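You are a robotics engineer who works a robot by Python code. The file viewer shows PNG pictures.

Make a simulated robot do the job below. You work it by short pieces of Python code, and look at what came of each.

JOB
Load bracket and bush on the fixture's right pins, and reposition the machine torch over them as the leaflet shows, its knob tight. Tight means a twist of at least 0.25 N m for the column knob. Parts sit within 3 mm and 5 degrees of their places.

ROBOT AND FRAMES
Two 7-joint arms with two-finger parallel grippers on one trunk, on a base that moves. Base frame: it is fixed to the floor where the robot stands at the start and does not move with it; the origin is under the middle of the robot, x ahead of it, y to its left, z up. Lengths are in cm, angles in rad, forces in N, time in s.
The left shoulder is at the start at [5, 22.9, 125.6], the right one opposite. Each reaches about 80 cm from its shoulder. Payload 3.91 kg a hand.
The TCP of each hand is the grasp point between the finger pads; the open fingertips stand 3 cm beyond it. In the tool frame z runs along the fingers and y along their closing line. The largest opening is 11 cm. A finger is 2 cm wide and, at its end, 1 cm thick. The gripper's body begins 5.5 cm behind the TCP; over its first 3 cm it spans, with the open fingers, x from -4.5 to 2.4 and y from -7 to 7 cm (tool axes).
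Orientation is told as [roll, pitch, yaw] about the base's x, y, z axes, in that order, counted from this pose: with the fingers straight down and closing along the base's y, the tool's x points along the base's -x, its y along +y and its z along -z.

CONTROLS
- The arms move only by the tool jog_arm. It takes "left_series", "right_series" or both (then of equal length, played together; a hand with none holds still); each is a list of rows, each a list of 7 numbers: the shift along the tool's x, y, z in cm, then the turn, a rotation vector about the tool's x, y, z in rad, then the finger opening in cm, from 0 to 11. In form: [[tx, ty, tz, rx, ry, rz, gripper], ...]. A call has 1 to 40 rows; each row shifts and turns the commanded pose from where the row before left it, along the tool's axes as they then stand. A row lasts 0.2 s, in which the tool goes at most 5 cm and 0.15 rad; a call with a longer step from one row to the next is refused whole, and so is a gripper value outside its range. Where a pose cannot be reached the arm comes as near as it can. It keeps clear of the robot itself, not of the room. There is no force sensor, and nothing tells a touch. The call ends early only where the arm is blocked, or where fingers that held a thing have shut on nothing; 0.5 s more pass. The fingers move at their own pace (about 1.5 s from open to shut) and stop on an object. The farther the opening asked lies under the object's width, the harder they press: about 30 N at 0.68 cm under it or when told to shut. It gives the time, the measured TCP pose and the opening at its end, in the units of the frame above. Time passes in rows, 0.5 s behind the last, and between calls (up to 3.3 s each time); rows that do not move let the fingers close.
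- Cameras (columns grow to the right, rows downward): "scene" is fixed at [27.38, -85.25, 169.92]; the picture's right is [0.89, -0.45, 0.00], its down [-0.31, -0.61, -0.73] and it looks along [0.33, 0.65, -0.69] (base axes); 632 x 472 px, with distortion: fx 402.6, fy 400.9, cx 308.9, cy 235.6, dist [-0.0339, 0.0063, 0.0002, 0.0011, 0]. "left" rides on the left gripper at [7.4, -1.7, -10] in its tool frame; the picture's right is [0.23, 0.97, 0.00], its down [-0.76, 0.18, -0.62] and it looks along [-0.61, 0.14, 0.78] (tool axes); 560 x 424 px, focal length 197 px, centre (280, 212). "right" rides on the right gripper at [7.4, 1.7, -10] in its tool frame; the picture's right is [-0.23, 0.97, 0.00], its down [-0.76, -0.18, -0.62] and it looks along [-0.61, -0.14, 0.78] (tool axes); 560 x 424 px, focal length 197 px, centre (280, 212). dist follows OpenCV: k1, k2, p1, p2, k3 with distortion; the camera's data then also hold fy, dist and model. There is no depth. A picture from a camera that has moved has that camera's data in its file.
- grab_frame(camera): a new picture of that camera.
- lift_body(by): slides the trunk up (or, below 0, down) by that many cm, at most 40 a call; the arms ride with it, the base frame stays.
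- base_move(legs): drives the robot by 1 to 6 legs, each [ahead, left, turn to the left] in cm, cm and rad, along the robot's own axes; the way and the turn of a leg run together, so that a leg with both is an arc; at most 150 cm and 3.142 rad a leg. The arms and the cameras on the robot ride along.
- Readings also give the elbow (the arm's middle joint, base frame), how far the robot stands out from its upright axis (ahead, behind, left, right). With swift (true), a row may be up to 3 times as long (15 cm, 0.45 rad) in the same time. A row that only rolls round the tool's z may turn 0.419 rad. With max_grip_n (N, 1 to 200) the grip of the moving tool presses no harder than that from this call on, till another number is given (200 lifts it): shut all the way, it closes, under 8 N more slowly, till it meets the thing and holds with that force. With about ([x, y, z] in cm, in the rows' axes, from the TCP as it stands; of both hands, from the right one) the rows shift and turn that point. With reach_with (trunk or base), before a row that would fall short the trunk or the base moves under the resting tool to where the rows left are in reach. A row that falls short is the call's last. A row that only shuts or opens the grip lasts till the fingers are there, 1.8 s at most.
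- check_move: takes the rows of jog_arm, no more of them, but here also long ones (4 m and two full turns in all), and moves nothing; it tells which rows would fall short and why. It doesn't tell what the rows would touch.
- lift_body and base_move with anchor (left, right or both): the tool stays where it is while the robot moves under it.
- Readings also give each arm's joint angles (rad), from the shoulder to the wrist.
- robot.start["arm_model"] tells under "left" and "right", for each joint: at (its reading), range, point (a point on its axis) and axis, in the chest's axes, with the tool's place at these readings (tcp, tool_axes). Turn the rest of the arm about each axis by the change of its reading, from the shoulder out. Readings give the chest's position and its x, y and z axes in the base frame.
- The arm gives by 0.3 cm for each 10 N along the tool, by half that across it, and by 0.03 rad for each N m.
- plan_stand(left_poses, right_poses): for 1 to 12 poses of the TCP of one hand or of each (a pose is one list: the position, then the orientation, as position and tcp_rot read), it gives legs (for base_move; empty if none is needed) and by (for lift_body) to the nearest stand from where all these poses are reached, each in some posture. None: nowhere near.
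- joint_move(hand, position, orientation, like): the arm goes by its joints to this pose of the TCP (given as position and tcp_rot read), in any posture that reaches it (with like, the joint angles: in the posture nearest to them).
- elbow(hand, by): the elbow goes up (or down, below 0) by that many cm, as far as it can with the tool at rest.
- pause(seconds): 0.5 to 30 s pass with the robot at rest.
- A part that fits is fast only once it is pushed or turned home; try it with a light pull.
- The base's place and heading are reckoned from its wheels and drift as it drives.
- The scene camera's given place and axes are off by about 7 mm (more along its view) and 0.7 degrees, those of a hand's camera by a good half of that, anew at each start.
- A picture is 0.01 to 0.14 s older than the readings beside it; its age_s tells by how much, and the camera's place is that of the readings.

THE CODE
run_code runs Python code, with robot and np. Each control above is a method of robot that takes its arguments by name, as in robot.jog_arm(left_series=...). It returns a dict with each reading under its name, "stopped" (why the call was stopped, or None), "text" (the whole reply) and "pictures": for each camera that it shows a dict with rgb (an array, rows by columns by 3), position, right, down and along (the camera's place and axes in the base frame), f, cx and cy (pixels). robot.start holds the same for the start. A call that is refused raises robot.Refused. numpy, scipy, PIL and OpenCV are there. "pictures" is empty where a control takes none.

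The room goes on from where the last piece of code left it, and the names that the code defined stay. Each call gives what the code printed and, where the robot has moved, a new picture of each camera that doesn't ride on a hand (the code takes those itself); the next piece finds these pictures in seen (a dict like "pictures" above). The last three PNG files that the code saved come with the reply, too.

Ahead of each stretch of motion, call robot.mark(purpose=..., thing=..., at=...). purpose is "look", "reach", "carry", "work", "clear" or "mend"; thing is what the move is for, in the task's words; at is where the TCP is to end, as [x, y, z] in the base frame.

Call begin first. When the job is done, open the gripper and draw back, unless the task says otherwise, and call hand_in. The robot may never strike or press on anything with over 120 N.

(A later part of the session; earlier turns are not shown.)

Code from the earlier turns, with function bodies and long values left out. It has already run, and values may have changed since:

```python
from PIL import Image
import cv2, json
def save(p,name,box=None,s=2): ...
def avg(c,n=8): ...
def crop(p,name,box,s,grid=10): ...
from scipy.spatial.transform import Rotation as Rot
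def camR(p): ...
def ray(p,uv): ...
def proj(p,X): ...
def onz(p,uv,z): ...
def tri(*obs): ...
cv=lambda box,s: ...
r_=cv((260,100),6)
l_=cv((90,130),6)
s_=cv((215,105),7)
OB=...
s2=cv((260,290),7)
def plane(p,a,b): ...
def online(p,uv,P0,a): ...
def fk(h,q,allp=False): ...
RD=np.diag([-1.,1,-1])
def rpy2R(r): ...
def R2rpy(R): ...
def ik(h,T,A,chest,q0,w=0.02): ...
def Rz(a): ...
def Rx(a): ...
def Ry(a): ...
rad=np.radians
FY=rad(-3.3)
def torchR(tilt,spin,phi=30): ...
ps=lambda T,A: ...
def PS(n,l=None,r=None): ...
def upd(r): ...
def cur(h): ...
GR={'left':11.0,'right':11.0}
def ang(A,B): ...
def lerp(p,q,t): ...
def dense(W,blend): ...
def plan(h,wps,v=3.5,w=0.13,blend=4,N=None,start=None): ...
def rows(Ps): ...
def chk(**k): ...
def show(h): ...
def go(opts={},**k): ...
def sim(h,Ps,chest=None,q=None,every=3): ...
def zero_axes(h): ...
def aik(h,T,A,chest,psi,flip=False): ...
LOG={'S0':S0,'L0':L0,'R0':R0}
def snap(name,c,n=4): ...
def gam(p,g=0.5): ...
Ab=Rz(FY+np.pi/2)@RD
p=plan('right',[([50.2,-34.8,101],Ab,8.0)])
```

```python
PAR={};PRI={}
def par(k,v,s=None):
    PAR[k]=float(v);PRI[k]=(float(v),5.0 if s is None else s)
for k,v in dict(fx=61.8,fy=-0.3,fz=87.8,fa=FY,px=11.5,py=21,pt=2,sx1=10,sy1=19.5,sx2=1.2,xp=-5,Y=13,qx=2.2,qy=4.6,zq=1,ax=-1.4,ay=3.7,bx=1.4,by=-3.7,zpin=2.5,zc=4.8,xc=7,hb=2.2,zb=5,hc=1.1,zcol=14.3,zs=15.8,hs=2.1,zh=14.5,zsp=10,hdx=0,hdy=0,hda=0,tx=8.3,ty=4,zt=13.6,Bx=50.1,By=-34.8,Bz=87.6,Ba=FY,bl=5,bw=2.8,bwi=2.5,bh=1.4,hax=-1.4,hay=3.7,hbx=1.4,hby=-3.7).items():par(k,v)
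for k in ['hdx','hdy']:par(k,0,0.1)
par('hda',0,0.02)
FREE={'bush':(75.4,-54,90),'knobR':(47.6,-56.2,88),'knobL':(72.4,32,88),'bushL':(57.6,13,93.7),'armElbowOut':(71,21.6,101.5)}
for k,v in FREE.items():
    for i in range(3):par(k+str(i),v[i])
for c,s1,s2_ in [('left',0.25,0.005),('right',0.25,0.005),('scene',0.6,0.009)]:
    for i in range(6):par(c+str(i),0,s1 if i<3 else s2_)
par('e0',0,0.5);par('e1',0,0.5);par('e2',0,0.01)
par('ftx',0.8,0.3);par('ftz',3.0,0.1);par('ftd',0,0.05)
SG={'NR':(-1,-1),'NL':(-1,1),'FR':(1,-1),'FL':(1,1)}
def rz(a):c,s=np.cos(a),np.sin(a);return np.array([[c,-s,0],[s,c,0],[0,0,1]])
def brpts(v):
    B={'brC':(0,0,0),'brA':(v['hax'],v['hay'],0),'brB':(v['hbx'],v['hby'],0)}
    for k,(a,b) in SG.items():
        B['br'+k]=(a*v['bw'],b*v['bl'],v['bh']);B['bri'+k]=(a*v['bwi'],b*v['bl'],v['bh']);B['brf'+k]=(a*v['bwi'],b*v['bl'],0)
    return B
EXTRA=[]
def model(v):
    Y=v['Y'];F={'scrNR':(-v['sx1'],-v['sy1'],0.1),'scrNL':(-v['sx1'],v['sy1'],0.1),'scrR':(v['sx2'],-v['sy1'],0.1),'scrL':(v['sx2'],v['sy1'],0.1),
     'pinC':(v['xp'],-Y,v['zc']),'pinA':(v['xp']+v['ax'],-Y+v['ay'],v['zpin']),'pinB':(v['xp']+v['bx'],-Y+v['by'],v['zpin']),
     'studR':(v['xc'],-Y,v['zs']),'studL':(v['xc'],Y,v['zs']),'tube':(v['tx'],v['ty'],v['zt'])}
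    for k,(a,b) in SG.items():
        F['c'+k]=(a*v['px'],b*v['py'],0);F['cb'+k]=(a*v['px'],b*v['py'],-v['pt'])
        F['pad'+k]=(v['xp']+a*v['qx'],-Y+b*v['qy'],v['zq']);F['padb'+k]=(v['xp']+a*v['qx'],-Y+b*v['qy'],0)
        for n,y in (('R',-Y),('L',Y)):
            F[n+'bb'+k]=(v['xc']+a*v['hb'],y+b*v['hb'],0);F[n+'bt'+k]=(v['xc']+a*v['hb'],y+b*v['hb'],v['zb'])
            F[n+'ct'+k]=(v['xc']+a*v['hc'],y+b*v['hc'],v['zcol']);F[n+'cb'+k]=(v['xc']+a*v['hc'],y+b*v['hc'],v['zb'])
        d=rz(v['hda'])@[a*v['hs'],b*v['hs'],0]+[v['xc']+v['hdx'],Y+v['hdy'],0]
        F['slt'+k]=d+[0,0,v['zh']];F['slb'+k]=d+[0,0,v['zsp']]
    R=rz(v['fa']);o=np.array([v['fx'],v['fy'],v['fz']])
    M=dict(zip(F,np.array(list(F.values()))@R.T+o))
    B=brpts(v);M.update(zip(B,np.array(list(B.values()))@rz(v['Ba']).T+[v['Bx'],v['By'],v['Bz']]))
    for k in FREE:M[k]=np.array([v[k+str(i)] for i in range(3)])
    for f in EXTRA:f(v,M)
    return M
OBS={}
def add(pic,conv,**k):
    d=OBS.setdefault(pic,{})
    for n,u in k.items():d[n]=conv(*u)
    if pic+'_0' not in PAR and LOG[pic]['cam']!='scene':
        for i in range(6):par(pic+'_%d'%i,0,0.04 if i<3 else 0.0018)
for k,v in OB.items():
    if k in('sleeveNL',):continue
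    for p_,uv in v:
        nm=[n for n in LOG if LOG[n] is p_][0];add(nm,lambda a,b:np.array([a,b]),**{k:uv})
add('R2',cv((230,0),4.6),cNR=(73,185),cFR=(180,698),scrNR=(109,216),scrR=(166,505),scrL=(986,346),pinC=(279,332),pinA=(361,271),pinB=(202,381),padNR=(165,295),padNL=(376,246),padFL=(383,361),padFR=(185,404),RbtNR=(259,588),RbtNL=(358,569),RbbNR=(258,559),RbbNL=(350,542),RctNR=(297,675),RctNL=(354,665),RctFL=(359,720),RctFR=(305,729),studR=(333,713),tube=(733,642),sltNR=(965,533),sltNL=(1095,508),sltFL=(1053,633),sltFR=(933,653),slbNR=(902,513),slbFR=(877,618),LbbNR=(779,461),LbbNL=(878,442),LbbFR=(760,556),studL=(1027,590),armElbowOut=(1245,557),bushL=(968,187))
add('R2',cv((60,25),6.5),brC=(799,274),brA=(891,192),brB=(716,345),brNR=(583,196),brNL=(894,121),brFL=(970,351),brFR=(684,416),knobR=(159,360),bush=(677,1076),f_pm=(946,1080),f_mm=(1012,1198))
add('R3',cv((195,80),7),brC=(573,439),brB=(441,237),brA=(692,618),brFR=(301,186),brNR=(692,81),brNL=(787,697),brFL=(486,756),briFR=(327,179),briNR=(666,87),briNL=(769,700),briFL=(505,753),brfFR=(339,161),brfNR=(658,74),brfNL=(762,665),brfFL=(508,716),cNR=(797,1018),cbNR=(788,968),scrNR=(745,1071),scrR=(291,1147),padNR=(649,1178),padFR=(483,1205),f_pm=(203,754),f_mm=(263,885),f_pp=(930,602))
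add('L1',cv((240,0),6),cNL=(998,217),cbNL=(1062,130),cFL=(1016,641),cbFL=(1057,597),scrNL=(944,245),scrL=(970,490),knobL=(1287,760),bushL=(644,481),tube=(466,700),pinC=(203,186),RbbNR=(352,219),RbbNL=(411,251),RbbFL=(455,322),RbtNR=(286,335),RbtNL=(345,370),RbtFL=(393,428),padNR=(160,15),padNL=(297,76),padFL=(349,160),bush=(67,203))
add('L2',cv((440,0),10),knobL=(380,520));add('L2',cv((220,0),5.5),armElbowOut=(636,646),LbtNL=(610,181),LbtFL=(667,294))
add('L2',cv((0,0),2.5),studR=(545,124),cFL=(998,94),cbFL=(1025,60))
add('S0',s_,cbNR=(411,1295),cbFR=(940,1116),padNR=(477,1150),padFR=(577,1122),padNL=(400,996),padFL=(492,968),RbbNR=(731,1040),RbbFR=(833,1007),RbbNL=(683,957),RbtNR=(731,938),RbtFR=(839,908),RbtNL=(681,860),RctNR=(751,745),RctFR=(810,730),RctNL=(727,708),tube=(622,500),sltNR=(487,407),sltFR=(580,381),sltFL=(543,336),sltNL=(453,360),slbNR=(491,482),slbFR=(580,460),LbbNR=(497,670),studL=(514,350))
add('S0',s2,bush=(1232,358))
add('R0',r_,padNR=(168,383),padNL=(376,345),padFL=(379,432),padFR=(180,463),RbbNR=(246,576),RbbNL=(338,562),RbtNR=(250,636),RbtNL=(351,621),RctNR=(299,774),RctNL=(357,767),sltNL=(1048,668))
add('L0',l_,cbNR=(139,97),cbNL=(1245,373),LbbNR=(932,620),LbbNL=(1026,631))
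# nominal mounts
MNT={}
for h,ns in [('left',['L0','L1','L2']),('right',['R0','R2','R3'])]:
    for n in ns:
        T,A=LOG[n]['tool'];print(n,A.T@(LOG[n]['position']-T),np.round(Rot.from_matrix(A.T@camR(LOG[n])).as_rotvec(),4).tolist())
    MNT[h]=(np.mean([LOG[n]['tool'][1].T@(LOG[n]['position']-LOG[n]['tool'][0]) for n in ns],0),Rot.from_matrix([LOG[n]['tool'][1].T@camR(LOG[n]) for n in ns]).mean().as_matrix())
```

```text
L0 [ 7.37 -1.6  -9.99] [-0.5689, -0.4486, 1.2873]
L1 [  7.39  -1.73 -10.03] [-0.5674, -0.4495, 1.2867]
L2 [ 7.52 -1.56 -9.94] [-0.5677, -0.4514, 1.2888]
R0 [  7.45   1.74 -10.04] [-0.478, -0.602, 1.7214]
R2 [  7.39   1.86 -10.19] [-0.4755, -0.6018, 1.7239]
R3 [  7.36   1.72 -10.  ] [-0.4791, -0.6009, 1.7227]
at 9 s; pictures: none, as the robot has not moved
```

```python
r=robot.grab_frame(camera='right');print(r.keys(),r['pictures']['right']['position'],R3['position'],r['pictures']['right']['along'].tolist(),R3['along'].tolist())
r=robot.check_move(right_series=[[0,0,0,0,0,0,8]]);print(r.keys())
def nominal(sg):
    al=np.array([-0.6071,-0.1418*sg,0.7819]);al/=np.linalg.norm(al);ri=np.cross(al,[0,0,1]);ri/=np.linalg.norm(ri);ri*=np.sign(ri[1]);dn=np.cross(al,ri)
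    return np.array([7.4,1.72*sg,-10.01]),np.c_[ri,dn,al]
for h,sg in [('left',-1),('right',1)]:
    n_=nominal(sg);print(1000*Rot.from_matrix(n_[1].T@MNT[h][1]).as_rotvec());MNT[h]=n_
def rv(x):return cv2.Rodrigues(np.array(x,float))[0]
def toolof(p):
    t,R=MNT[p['cam']];A=camR(p)@R.T;return p['position']-A@t,A
def mount(h,v):
    t,R=MNT[h];return t+[v[h+str(i)] for i in range(3)],rv([v[h+str(i)] for i in range(3,6)])@R
def toolfit(n,v):
    p=LOG[n]
    if 'tool0' not in p:p['tool0']=toolof(p)
    T,A=p['tool0'];d=[v.get(n+'_%d'%i,0) for i in range(6)];T=T+d[:3];A=rv(d[3:])@A
    if p['epoch']==0:E=rz(v['e2']);T=E@T+[v['e0'],v['e1'],0];A=E@A
    return T,A
def cam(n,v=None):
    v=v or PAR;p=LOG[n];q={k:p[k] for k in ('rgb','f','cx','cy','fy','dist') if k in p}
    if p['cam']=='scene':
        E=rz(v['e2']);o=E@(p['position']+[v['scene%d'%i] for i in range(3)])+[v['e0'],v['e1'],0];R=E@rv([v['scene%d'%i] for i in range(3,6)])@camR(p)
    else:
        T,A=toolfit(n,v);t,Rm=mount(p['cam'],v);o=T+A@t;R=A@Rm;q['T']=T;q['A']=A
    q.update(position=o,right=R[:,0],down=R[:,1],along=R[:,2]);return q
HELD={}
def point(n,k,c,M,v):
    if k.startswith('f_'):
        sx=1 if k[2]=='p' else -1;sy=1 if k[3]=='p' else -1
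        return c['T']+c['A']@[sx*v['ftx'],sy*(LOG[n]['w']/2+v['ftd']),v['ftz']]
    if ':' in k:
        a,b=k.split(':');return c['T']+c['A']@HELD[a](v)[b]
    return M[k]
def resid(v,detail=False):
    M=model(v);out=[];det=[]
    for n,d in OBS.items():
        c=cam(n,v);e=proj(c,[point(n,k,c,M,v) for k in d])-np.array(list(d.values()));out.append(e.ravel())
        if detail:det+=[(n,k,x) for k,x in zip(d,e)]
    return det if detail else np.concatenate(out)
def solve(it=5,sig=0.35,quiet=False):
    global COV,KEYS
    K=list(PAR);x=np.array([PAR[k] for k in K]);x0=np.array([PRI[k][0] for k in K]);s0=np.array([PRI[k][1] for k in K])
    f=lambda x:resid(dict(zip(K,x)))
    for j in range(it):
        r=f(x)
        if j in(0,1,it-1):J=np.array([(f(x+1e-5*np.eye(len(K))[i])-r)/1e-5 for i in range(len(K))]).T
        w=1/sig**2/(1+(r/(2.5*sig if j>1 else 10))**2)
        H=J.T@(J*w[:,None])+np.diag(1/s0**2);x=x-np.linalg.solve(H,J.T@(w*r)+(x-x0)/s0**2)
    PAR.update(zip(K,map(float,x)));COV=np.linalg.inv(H);KEYS=K
    print('rms',np.sqrt(np.mean(f(x)**2)).round(3),'outliers',[(n,k,e) for n,k,e in resid(PAR,True) if np.abs(e).max()>1.1])
def rep(*ks):print(' '.join('%s=%.3f(%.3f)'%(k,PAR[k],np.sqrt(COV[KEYS.index(k),KEYS.index(k)])) for k in ks))
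solve(7);rep(*[k for k in PAR if '_' not in k])
M=model(PAR);print({k:M[k] for k in ['pinC','pinA','pinB','studR','studL','tube','brC']})
```

```text
dict_keys(['stopped', 'text', 'taken', 'pictures']) [ 47.93 -42.01 111.17] [ 47.93 -42.01 111.17] [0.1762, 0.5984, -0.7817] [0.1762, 0.5984, -0.7817]
dict_keys(['stopped', 'text', 'every row is in reach', 'pictures'])
[0.04 0.39 0.59]
[ 1.4   0.6  -1.23]
rms 0.326 outliers [('S0', 'RbbNL', array([0.36, 1.7 ])), ('S0', 'RbtNL', array([0.66, 1.72])), ('R2', 'scrL', array([ 1.11, -0.23]))]
fx=61.633(0.078) fy=-0.181(0.065) fz=87.882(0.066) fa=-0.055(0.002) px=11.336(0.032) py=20.861(0.041) pt=1.854(0.029) sx1=9.979(0.041) sy1=19.455(0.040) sx2=1.496(0.043) xp=-4.979(0.035) Y=12.975(0.029) qx=2.057(0.020) qy=4.590(0.025) zq=1.110(0.040) ax=-1.372(0.051) ay=3.790(0.058) bx=1.308(0.055) by=-3.589(0.056) zpin=2.284(0.105) zc=4.680(0.069) xc=6.991(0.036) hb=2.295(0.015) zb=5.460(0.037) hc=1.183(0.021) zcol=14.296(0.065) zs=15.658(0.058) hs=2.189(0.017) zh=14.547(0.086) zsp=10.573(0.106) hdx=0.018(0.045) hdy=0.050(0.067) hda=0.020(0.007) tx=7.969(0.072) ty=3.533(0.064) zt=13.407(0.082) Bx=50.224(0.047) By=-34.488(0.049) Bz=87.516(0.074) Ba=-0.060(0.003) bl=4.980(0.019) bw=2.861(0.017) bwi=2.507(0.017) bh=1.394(0.040) hax=-1.387(0.032) hay=3.769(0.035) hbx=1.323(0.030) hby=-3.593(0.030) bush0=75.003(0.106) bush1=-53.761(0.105) bush2=90.366(0.125) knobR0=47.543(0.085) knobR1=-55.954(0.093) knobR2=88.167(0.118) knobL0=71.634(0.161) knobL1=31.017(0.115) knobL2=88.141(0.084) bushL0=57.398(0.097) bushL1=13.025(0.091) bushL2=93.968(0.080) armElbowOut0=70.713(0.111) armElbowOut1=21.680(0.111) armElbowOut2=101.401(0.079) left0=-0.339(0.091) left1=-0.090(0.109) left2=0.358(0.105) left3=-0.003(0.002) left4=0.001(0.002) left5=0.004(0.002) right0=0.415(0.056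) right1=0.348(0.037) right2=-0.079(0.078) right3=0.000(0.002) right4=-0.003(0.002) right5=-0.001(0.002) scene0=0.241(0.254) scene1=0.349(0.179) scene2=-0.273(0.276) scene3=-0.001(0.002) scene4=0.008(0.002) scene5=0.004(0.002) e0=0.418(0.086) e1=0.035(0.119) e2=-0.000(0.002) ftx=0.928(0.016) ftz=3.014(0.077) ftd=0.024(0.027)
{'pinC': array([ 55.95, -12.86,  92.56]), 'pinA': array([54.79, -9.  , 90.17]), 'pinB': array([ 57.06, -16.52,  90.17]), 'studR': array([ 67.9 , -13.52, 103.54]), 'studL': array([ 69.33,  12.39, 103.54]), 'tube': array([ 69.78,   2.91, 101.29]), 'brC': array([ 50.22, -34.49,  87.52])}
at 9 s; pictures: scene
```

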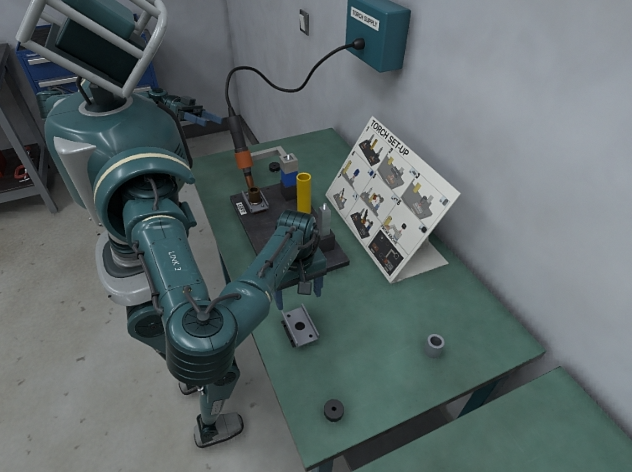

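```python
for k,v,s in [('Y',13,0.01),('xp',-5,0.03),('xc',7,0.03)]:PRI[k]=(v,s)
del OBS['S0']['RbbNL'],OBS['S0']['RbtNL']
solve()
st=toolfit('R3',PAR);print(st[0],R2rpy(st[1]).round(4).tolist())
Tg=np.array([PAR['Bx'],PAR['By'],90.1]);Ag=Rz(PAR['Ba']+np.pi/2)@RD
robot.mark(purpose='reach',thing='bracket',at=[float(x) for x in Tg])
go(right=plan('right',[(Tg+[0,0,4],Ag,7.4),(Tg,Ag,7.2)],v=2.5,start=st))
snap('R4','right');crop(gam(R4,0.7),'a.png',(160,50,400,280),5)
def overlay(n,name,box,s,keys=None,pts=None,g=0.7,lines=None):
    from PIL import ImageDraw
    c=cam(n);crop(gam(LOG[n],g),name,box,s);im=Image.open(name);d=ImageDraw.Draw(im);M=model(PAR)
    X=[point(n,k,c,M,PAR) for k in (keys or [])]+list(pts if pts is not None else [])
    if len(X):
        for u in (proj(c,X)-box[:2])*s:d.ellipse([u[0]-1.5,u[1]-1.5,u[0]+1.5,u[1]+1.5],fill=(255,0,0))
    im.save(name)
overlay('R4','a.png',(160,50,400,280),5,keys=list(brpts(PAR))+['f_pp','f_pm','f_mm','f_mp'])
print(toolof(R4)[0])
```

```text
rms 0.301 outliers []
[ 50.06 -34.73 101.17] [-0.0002, -0.0004, 1.5136]
right [ 50.4  -34.46  90.05] rpy [0.0, 0.001, 1.515] w 7.36 q [ 1.16  1.47 -1.8   2.23  1.12 -1.11 -0.65] elbow [ 31.76 -53.45 123.32]
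   err [ 0.18  0.03 -0.05] rot mrad [-1.    0.06  4.6 ]
t 10.4 stopped None chest [22.42, 0.09, 125.48]
[ 50.2  -34.55  90.16]
at 10 s; pictures: scene, a.png
```

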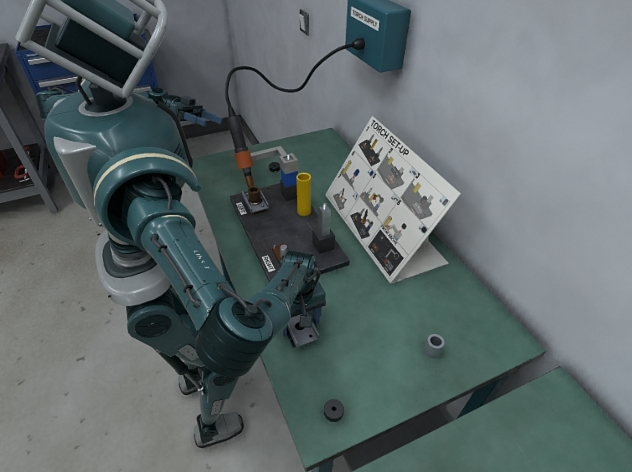

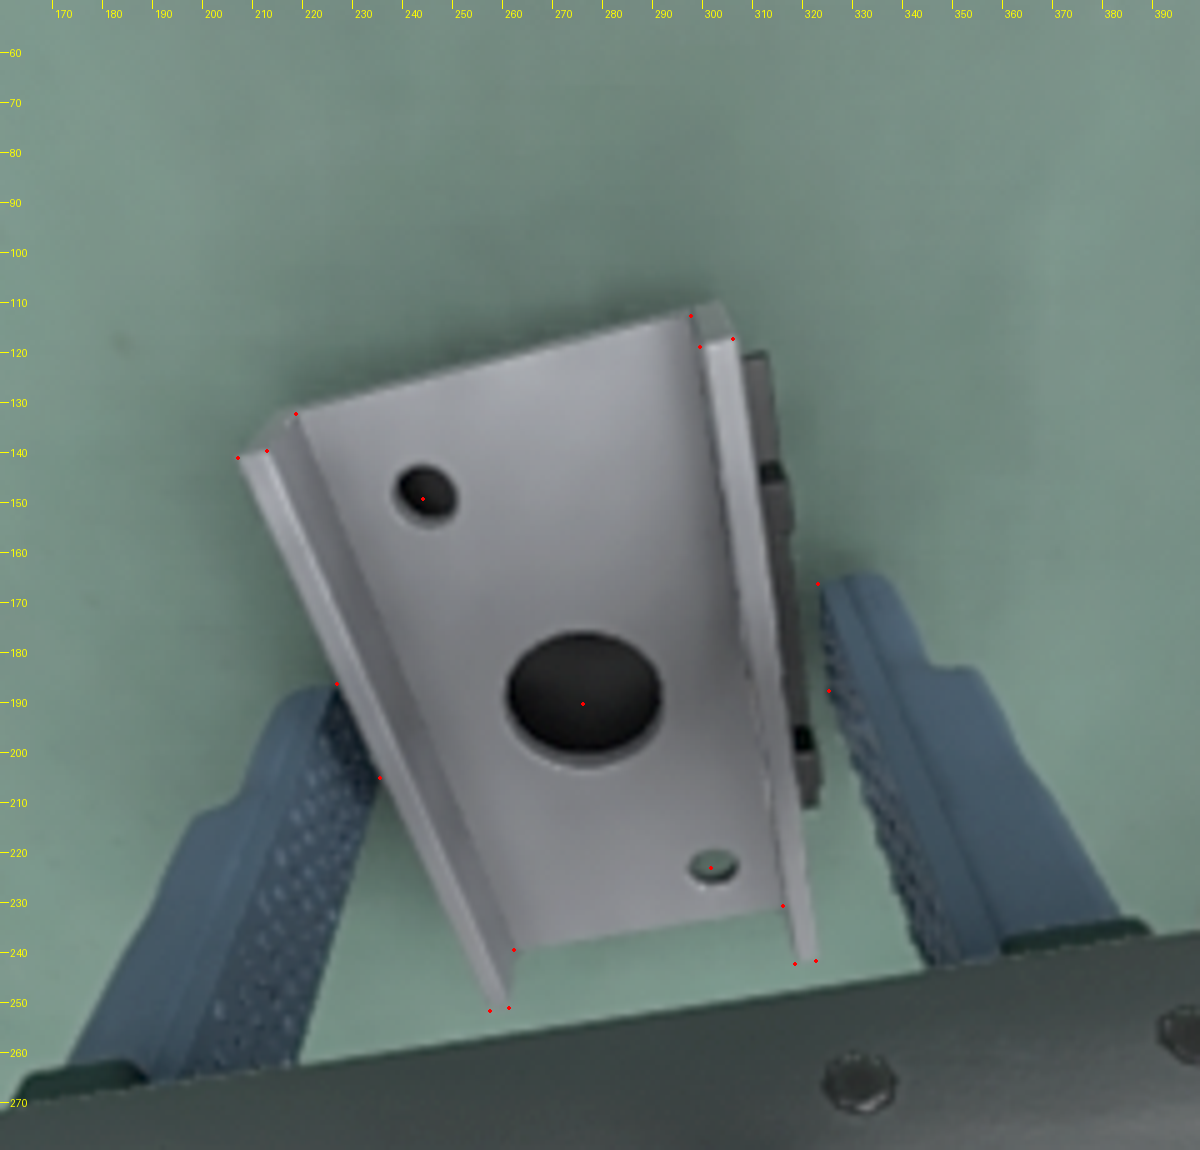

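```python
add('R4',cv((160,50),5),brFR=(236,455),briFR=(268,448),briNR=(703,346),brNR=(738,337),brfFR=(297,412),brfNR=(690,309),brfNL=(785,905),brfFL=(514,950),brNL=(819,960),briNL=(798,963),brFL=(491,1011),briFL=(511,1008),brB=(425,496),brC=(584,702),brA=(714,867),f_pp=(819,581))
solve();rep('Bx','By','Bz','Ba','right0','right1','right2','bw','hax','hay','hbx','hby')
def grip(h,w,n=None):
    kw={} if n is None else {'max_grip_n':n}
    r=upd(robot.jog_arm(**{h+'_series':[[0,0,0,0,0,0,w]]},**kw));GR[h]=w;show(h);print('t',r['time'],r['stopped'])
def now(h):
    p=robot.grab_frame(camera=h)['pictures'][h];p['cam']=h;return toolof(p)
grip('right',0,30)
print(now('right')[0])
```

```text
rms 0.3 outliers []
Bx=50.213(0.034) By=-34.490(0.042) Bz=87.512(0.066) Ba=-0.060(0.002) right0=0.400(0.050) right1=0.333(0.034) right2=-0.097(0.067) bw=2.875(0.012) hax=-1.401(0.023) hay=3.778(0.028) hbx=1.311(0.020) hby=-3.592(0.021)
right [ 50.4  -34.45  90.05] rpy [0.0, 0.001, 1.513] w 5.77 q [ 1.16  1.47 -1.8   2.23  1.12 -1.11 -0.65] elbow [ 31.76 -53.45 123.32]
t 11.5 None
[ 50.2  -34.54  90.17]
at 12 s; pictures: scene
```

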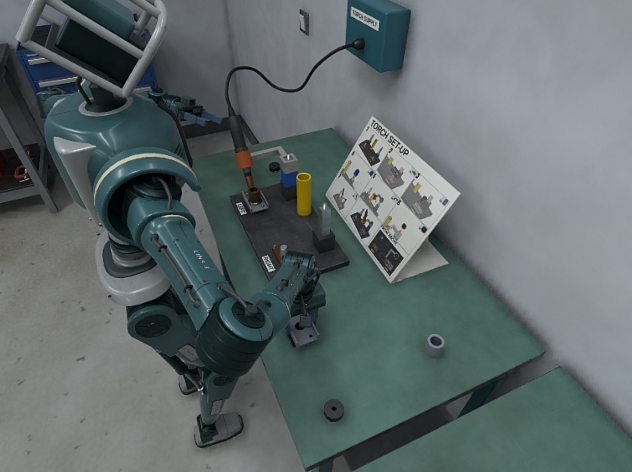

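```python
snap('R5','right')
M=model(PAR);st=toolfit('R4',PAR);print(st[0],R2rpy(st[1]).round(4).tolist())
off=st[1].T@(M['brC']-st[0]);print('bracket in tool',off)
Ap=Rz(PAR['fa']+np.pi/2)@RD
Tp=np.r_[(M['pinC']-Ap@off)[:2],97.0]
robot.mark(purpose='carry',thing='bracket',at=[float(Tp[0]),float(Tp[1]),92.0])
go(right=plan('right',[(st[0]+[0,0,8.5],None),(Tp+[0,0,1.5],Ap),(Tp,Ap)],v=3,start=st,blend=[4,3]))
snap('R6','right');snap('S6','scene')
overlay('R6','a.png',(60,20,440,290),4,keys=[k for k in M if k[:3] in('pin','pad','scr','cNR','cFR','cbN','cbF','Rbb','Rbt','Rct')])
crop(gam(R6,0.7),'b.png',(160,50,400,280),5)
print(np.abs(R6['rgb'][150:230,250:300].astype(int)-R5['rgb'][150:230,250:300]).mean(),toolof(R6)[0],Tp)
```

```text
[ 50.21 -34.53  90.14] [0.0007, 0.0016, 1.5142]
bracket in tool [-0.05  0.    2.63]
right [ 56.07 -12.81  96.72] rpy [0.0, 0.001, 1.513] w 5.77 q [ 1.38  0.73 -1.72  2.17  1.3  -1.43 -0.04] elbow [ 51.29 -42.07 120.75]
   err [ 0.13  0.1  -0.28] rot mrad [-1.    0.06 -2.35]
t 14.3 stopped None chest [22.43, 0.06, 125.45]
16.081333333333333 [ 55.94 -12.73  96.87] [ 55.94 -12.91  97.  ]
at 14 s; pictures: scene, a.png, b.png
```

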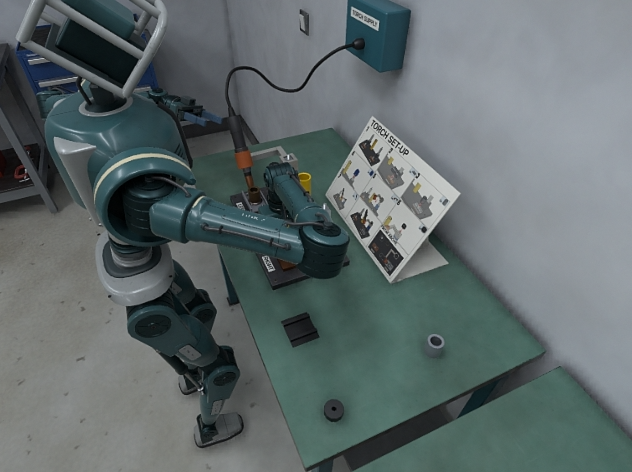

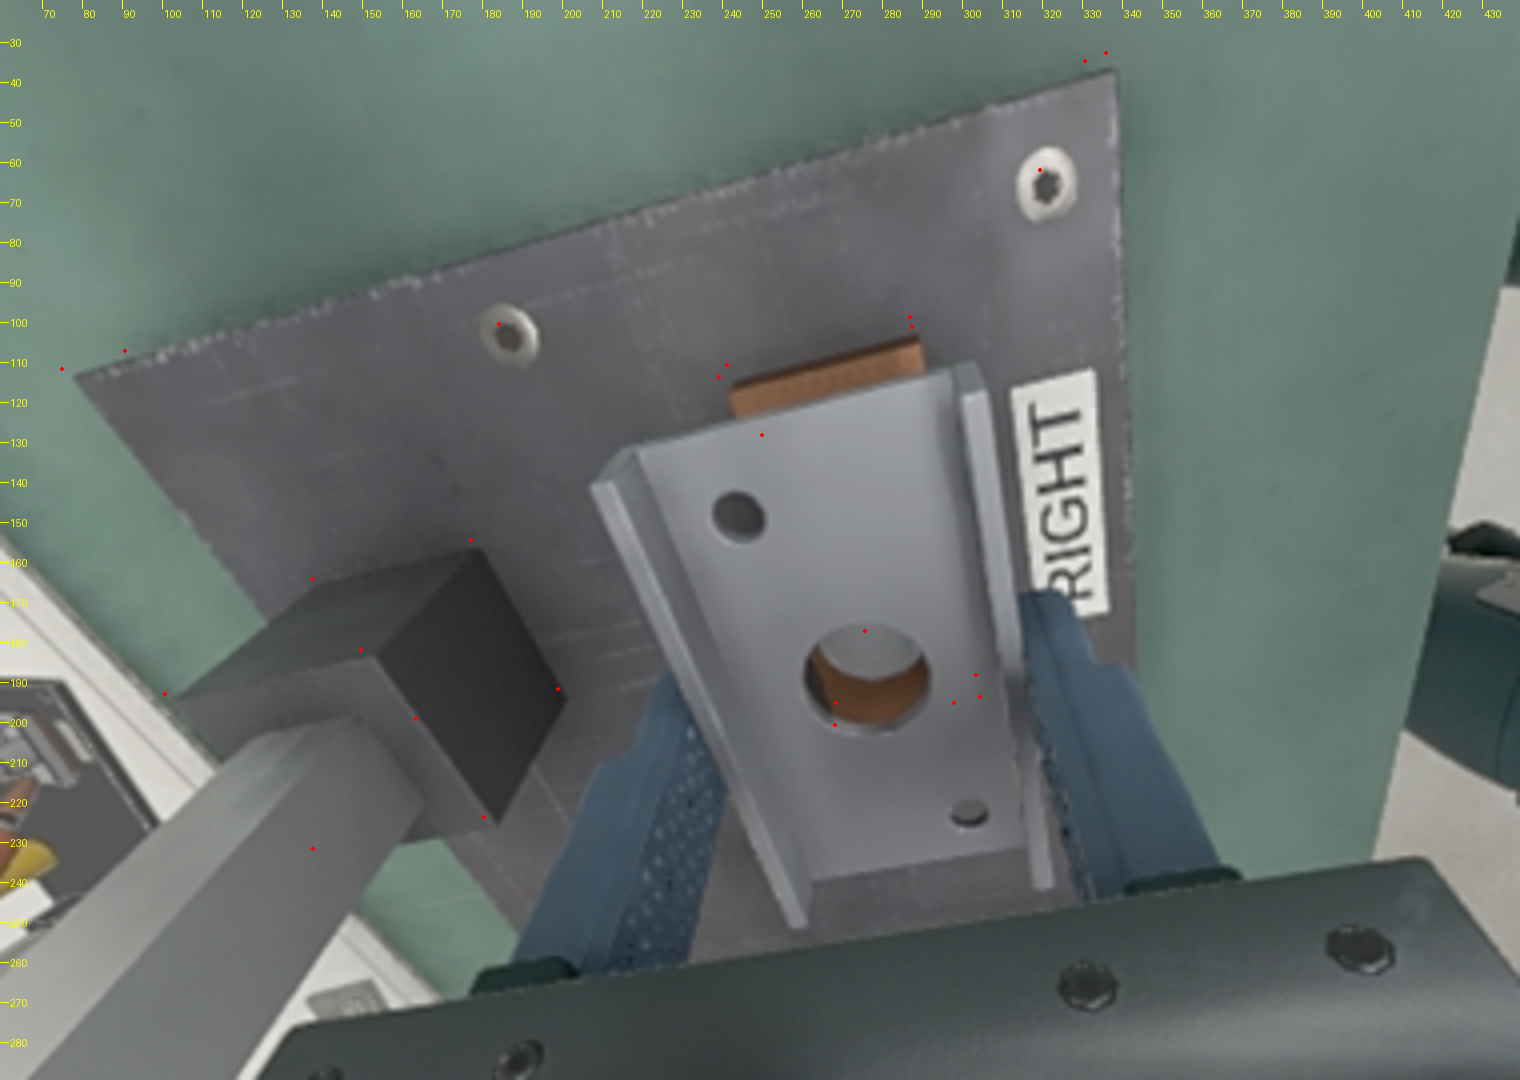

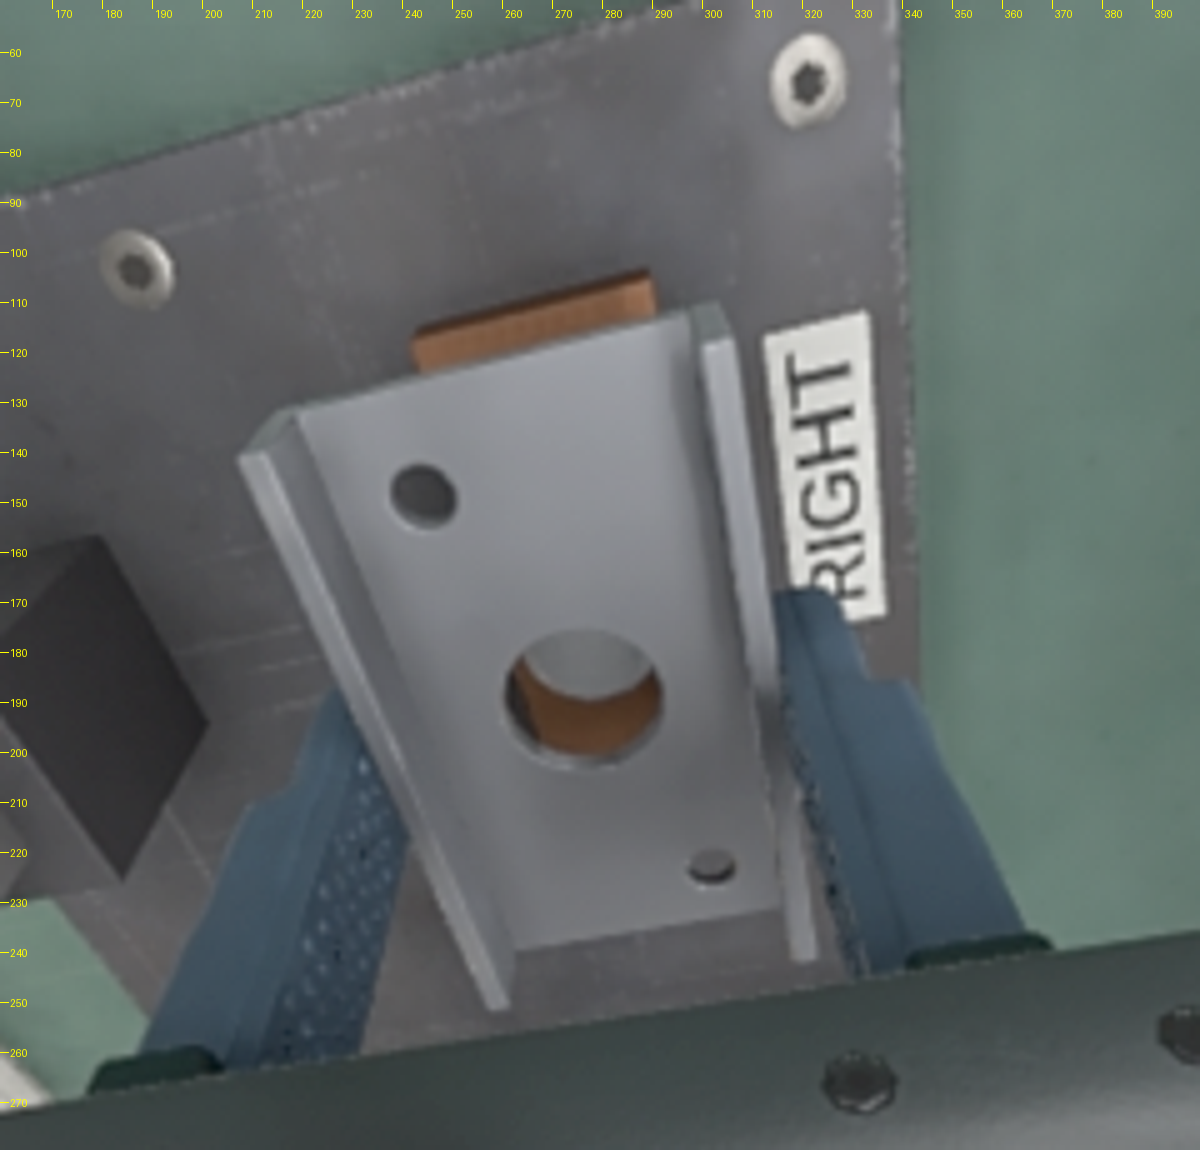

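```python
add('R6',cv((60,20),4),cNR=(1116,72),cFR=(72,378),scrNR=(1047,186),scrR=(509,337),padNR=(920,344),padFR=(729,393),padbNR=(918,335),padbFR=(735,382),RbbNR=(480,546),RbbFR=(320,587),RbtNR=(371,654),RbtFR=(172,699),RbbNL=(568,698),RbtNL=(498,825))
add('R6',cv((160,50),5),f_pp=(774,592))
def setpri():
    for n in OBS:
        p=LOG[n]
        if p['cam']=='scene':continue
        T0,A0=toolof(p);T1,A1=p['tool'];d=np.r_[T1-T0,Rot.from_matrix(A1@A0.T).as_rotvec()]/2
        for i in range(6):PRI[n+'_%d'%i]=(d[i],0.06 if i<3 else 0.0015)
setpri();solve(6);rep('fx','fy','fz','fa','xp','xc','qx','qy','zq','zc','ax','ay','bx','by','hax','hay','hbx','hby','right0','right1','right2','right3','right4','right5')
for n in OBS:
    if n[0]!='S':print(n,np.array([PAR[n+'_%d'%i]-PRI[n+'_%d'%i][0] for i in range(6)])*[1,1,1,1e3,1e3,1e3])
M=model(PAR);T4,A4=toolfit('R4',PAR);T6,A6=toolfit('R6',PAR)
print(T6,R2rpy(A6).round(4).tolist(),R2rpy(A4).round(4).tolist())
for a,b in [('brC','pinC'),('brA','pinA'),('brB','pinB')]:
    X=T6+A6@A4.T@(M[a]-T4);print(a,X,M[b],M[b]-X)
def circ(c,r,n=36,ax=(0,0,1)):
    ax=np.array(ax,float);u=np.cross(ax,[1,0,0]);u/=np.linalg.norm(u);w=np.cross(ax,u);t=np.linspace(0,2*np.pi,n,endpoint=False)
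    return np.array(c)+r*(np.cos(t)[:,None]*u+np.sin(t)[:,None]*w)
hc_=T6+A6@A4.T@(M['brC']-T4)
overlay('R6','a.png',(240,150,320,230),12,pts=np.vstack([circ(M['pinC'],1.0),circ(hc_,1.2)]))
overlay('R2','b.png',(260,45,320,95),16,pts=np.vstack([circ(M['pinC'],1.0),circ(M['pinA'],.35,12),circ(M['pinB'],.35,12)]))
```

```text
rms 0.322 outliers [('S0', 'RbtNR', array([0.3, 1.2])), ('L2', 'LbtNL', array([ 0.44, -1.2 ])), ('R6', 'f_pp', array([-1.88,  0.45]))]
fx=61.653(0.058) fy=-0.110(0.046) fz=87.885(0.068) fa=-0.055(0.002) xp=-4.990(0.018) xc=6.996(0.019) qx=2.064(0.013) qy=4.541(0.018) zq=1.089(0.036) zc=4.664(0.067) ax=-1.381(0.049) ay=3.787(0.058) bx=1.306(0.054) by=-3.597(0.056) hax=-1.404(0.023) hay=3.790(0.028) hbx=1.314(0.020) hby=-3.602(0.021) right0=0.445(0.048) right1=0.331(0.031) right2=-0.168(0.070) right3=-0.001(0.001) right4=-0.002(0.001) right5=-0.003(0.002)
R0 [ 0.02 -0.01  0.05 -0.75 -0.1  -1.08]
L0 [-0.02 -0.03 -0.03 -0.02  0.61  0.48]
R2 [ 0.03  0.09 -0.02  0.17 -0.36  0.63]
R3 [-0.03  0.02  0.01  0.59  0.39 -0.3 ]
L1 [ 0.01  0.04  0.07 -0.59 -0.56  0.32]
L2 [ 0.03 -0.01 -0.04  0.95 -0.34  0.03]
R4 [-0.06  0.01 -0.01  0.4   0.31 -0.42]
R6 [ 0.02 -0.12 -0.03 -1.15 -0.19  1.81]
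[ 56.02 -12.89  96.77] [0.001, 0.0016, 1.5155] [0.0006, 0.001, 1.5143]
brC [ 56.01 -12.87  94.16] [ 55.95 -12.81  92.55] [-0.06  0.06 -1.61]
brA [54.83 -9.01 94.16] [54.78 -8.96 90.17] [-0.04  0.05 -3.99]
brB [ 57.12 -16.55  94.16] [ 57.06 -16.48  90.17] [-0.06  0.07 -4.  ]
at 14 s; pictures: a.png, b.png
```

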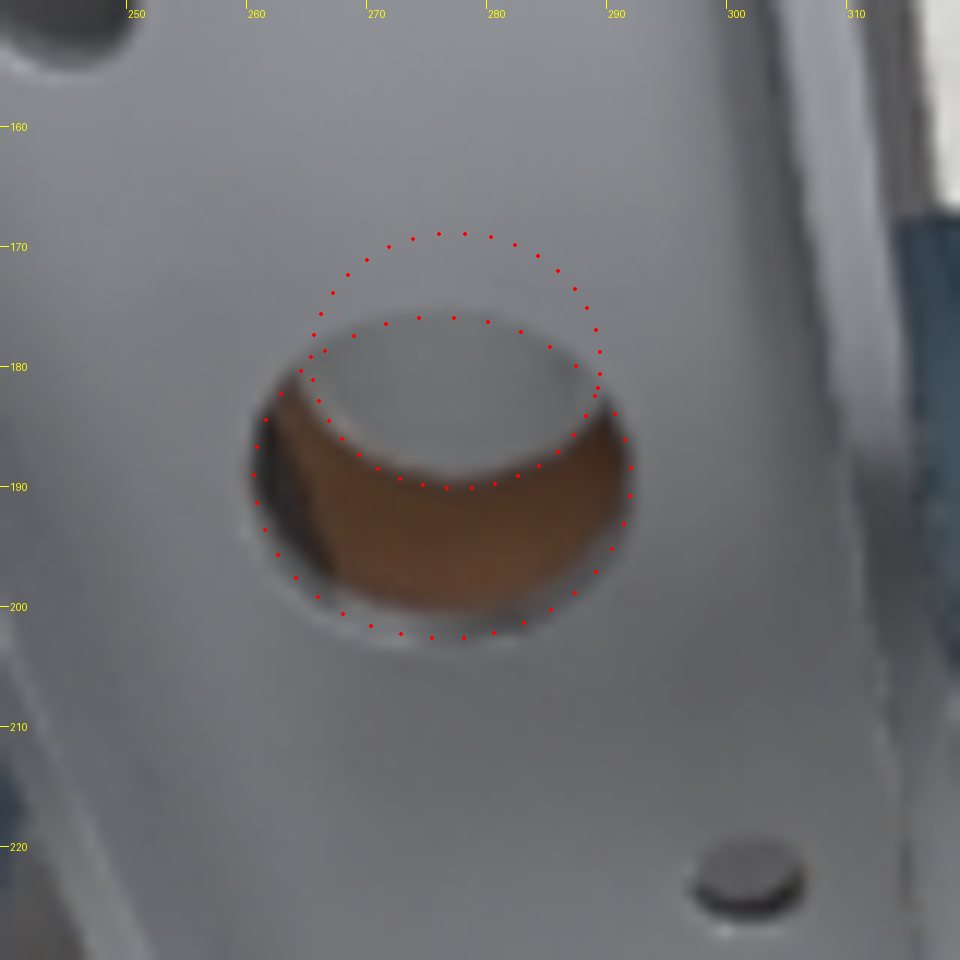

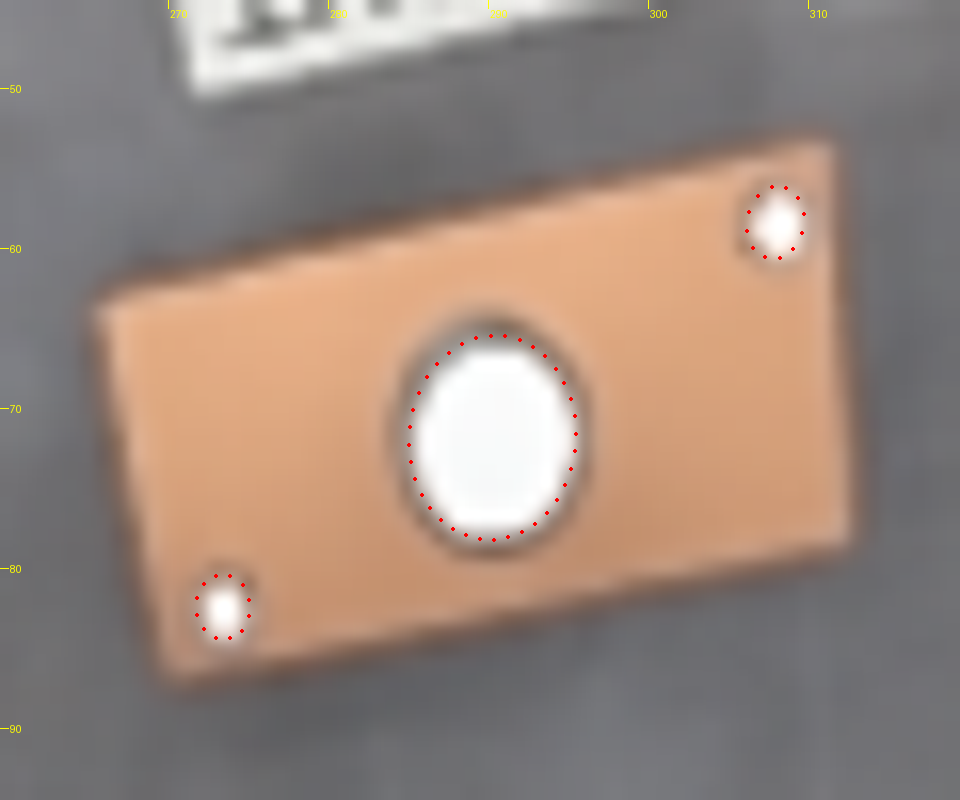

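```python
del OBS['R6']['f_pp']
Te=T6+[-0.055,0.05,-4.85]
robot.mark(purpose='carry',thing='bracket',at=[float(x) for x in Te])
go(right=plan('right',[(T6+[-0.055,0.05,-1],None),(Te,None)],v=0.9,start=(T6,A6),blend=0.5))
snap('R7','right');snap('S7','scene')
overlay('R7','a.png',(20,20,440,300),3.6,keys=[k for k in M if k[:3] in('pin','pad','scr','cNR','cFR','Rbb','Rbt','Rct')])
crop(gam(R7,0.7),'b.png',(160,50,400,280),5)
```

```text
right [ 56.06 -12.74  91.98] rpy [0.003, 0.0, 1.515] w 5.77 q [ 1.29  0.7  -1.78  2.1   1.18 -1.36 -0.05] elbow [ 51.18 -41.51 118.14]
   err [0.09 0.1  0.06] rot mrad [ 1.7   1.93 -0.48]
t 16.2 stopped None chest [22.37, 0.08, 125.46]
at 16 s; pictures: scene, a.png, b.png
```

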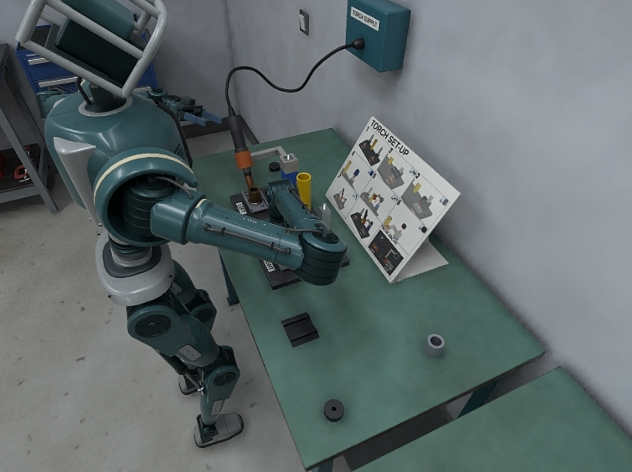

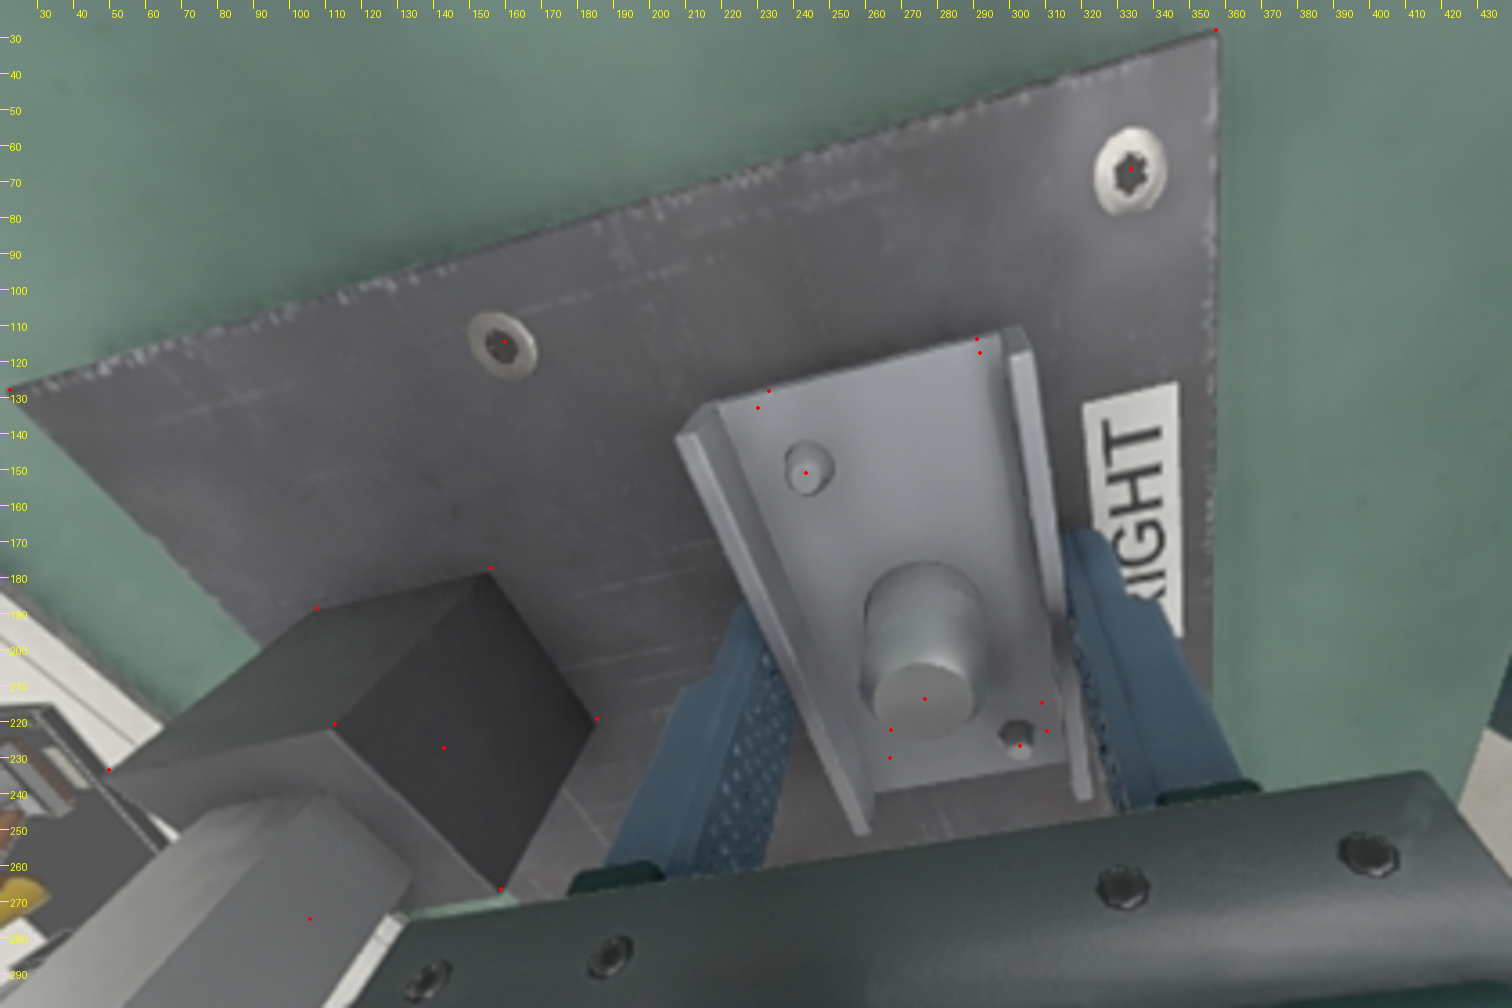

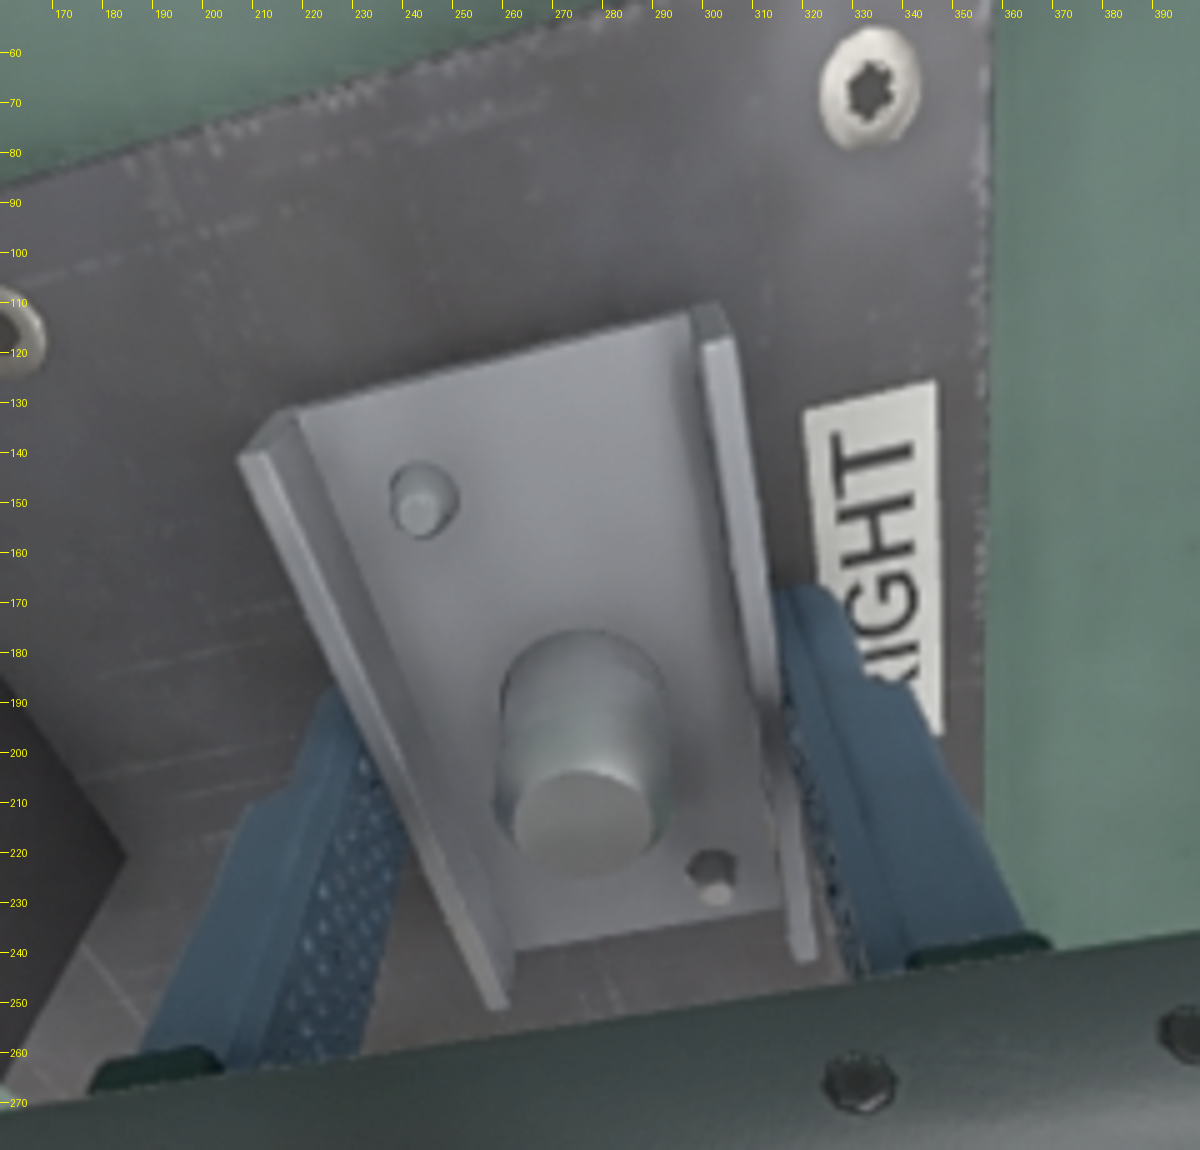

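```python
add('R7',cv((20,20),3.6),cNR=(1218,34),cFR=(2,389),scrNR=(1130,173),scrR=(502,346),RbbNR=(490,571),RbbFR=(316,610),RbtNR=(330,728),RbtFR=(102,772),RbbNL=(595,723),RbtNL=(499,892))
add('R7',cv((160,50),5),pinC=(582,826),pinB=(419,513),pinA=(717,892))
solve(5);T7,A7=toolfit('R7',PAR);print(T7)
robot.mark(purpose='work',thing='bracket',at=[float(x) for x in T7-[0,0,0.2]])
go(right=plan('right',[(T7-[0,0,0.25],None)],start=(T7,A7)))
snap('R8','right')
robot.mark(purpose='clear',thing='bracket',at=[float(T7[0]),float(T7[1]),100.])
grip('right',7.0)
snap('R9','right')
def shift(a,b,box):
    f=lambda p:cv2.cvtColor(p['rgb'],cv2.COLOR_RGB2GRAY).astype(np.float32)
    A=f(a)[box[1]:box[3],box[0]:box[2]];W=np.float32([[1,0,box[0]],[0,1,box[1]]])
    try:cc,W=cv2.findTransformECC(A,f(b),W,cv2.MOTION_TRANSLATION,(3,100,1e-5),None,3)
    except Exception as e:return None
    return W[:,2]-box[:2]
for a,b in [(R7,R8),(R8,R9)]:print(shift(a,b,(145,100,175,130)),shift(a,b,(320,50,350,85)),shift(a,b,(200,125,230,150)))
crop(gam(R9,0.7),'b.png',(160,50,400,280),5)
M=model(PAR);Au=Rz(rad(-10))@RD
pb=plan('right',[(T7+[0,0,9],None),(np.r_[M['bush'][:2],99.5],Au,6.0)],start=(T7,A7),blend=4);chk(right=pb+[(np.r_[M['bush'][:2],90.5],Au,6)])
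```

```text
rms 0.31 outliers [('S0', 'RbtNR', array([0.28, 1.21])), ('L2', 'LbtNL', array([ 0.45, -1.23]))]
[ 56.   -12.74  92.12]
right [ 56.05 -12.74  91.97] rpy [0.002, 0.0, 1.514] w 5.77 q [ 1.29  0.7  -1.78  2.1   1.18 -1.36 -0.05] elbow [ 51.18 -41.51 118.14]
   err [0.05 0.   0.1 ] rot mrad [ 2.55 -3.52 -2.99]
t 16.7 stopped None chest [22.41, 0.03, 125.57]
right [ 56.09 -12.7   91.67] rpy [0.002, 0.0, 1.514] w 6.94 q [ 1.28  0.7  -1.78  2.1   1.17 -1.35 -0.05] elbow [ 50.86 -41.56 118.13]
t 17.4 None
[ 0.12 -0.14] [ 0.17 -0.12] [-0.08 -0.05]
[-1.94  0.94] [ 2.12 -0.22] [-0.98  1.46]
every row is in reach
at 17 s; pictures: scene, b.png
```

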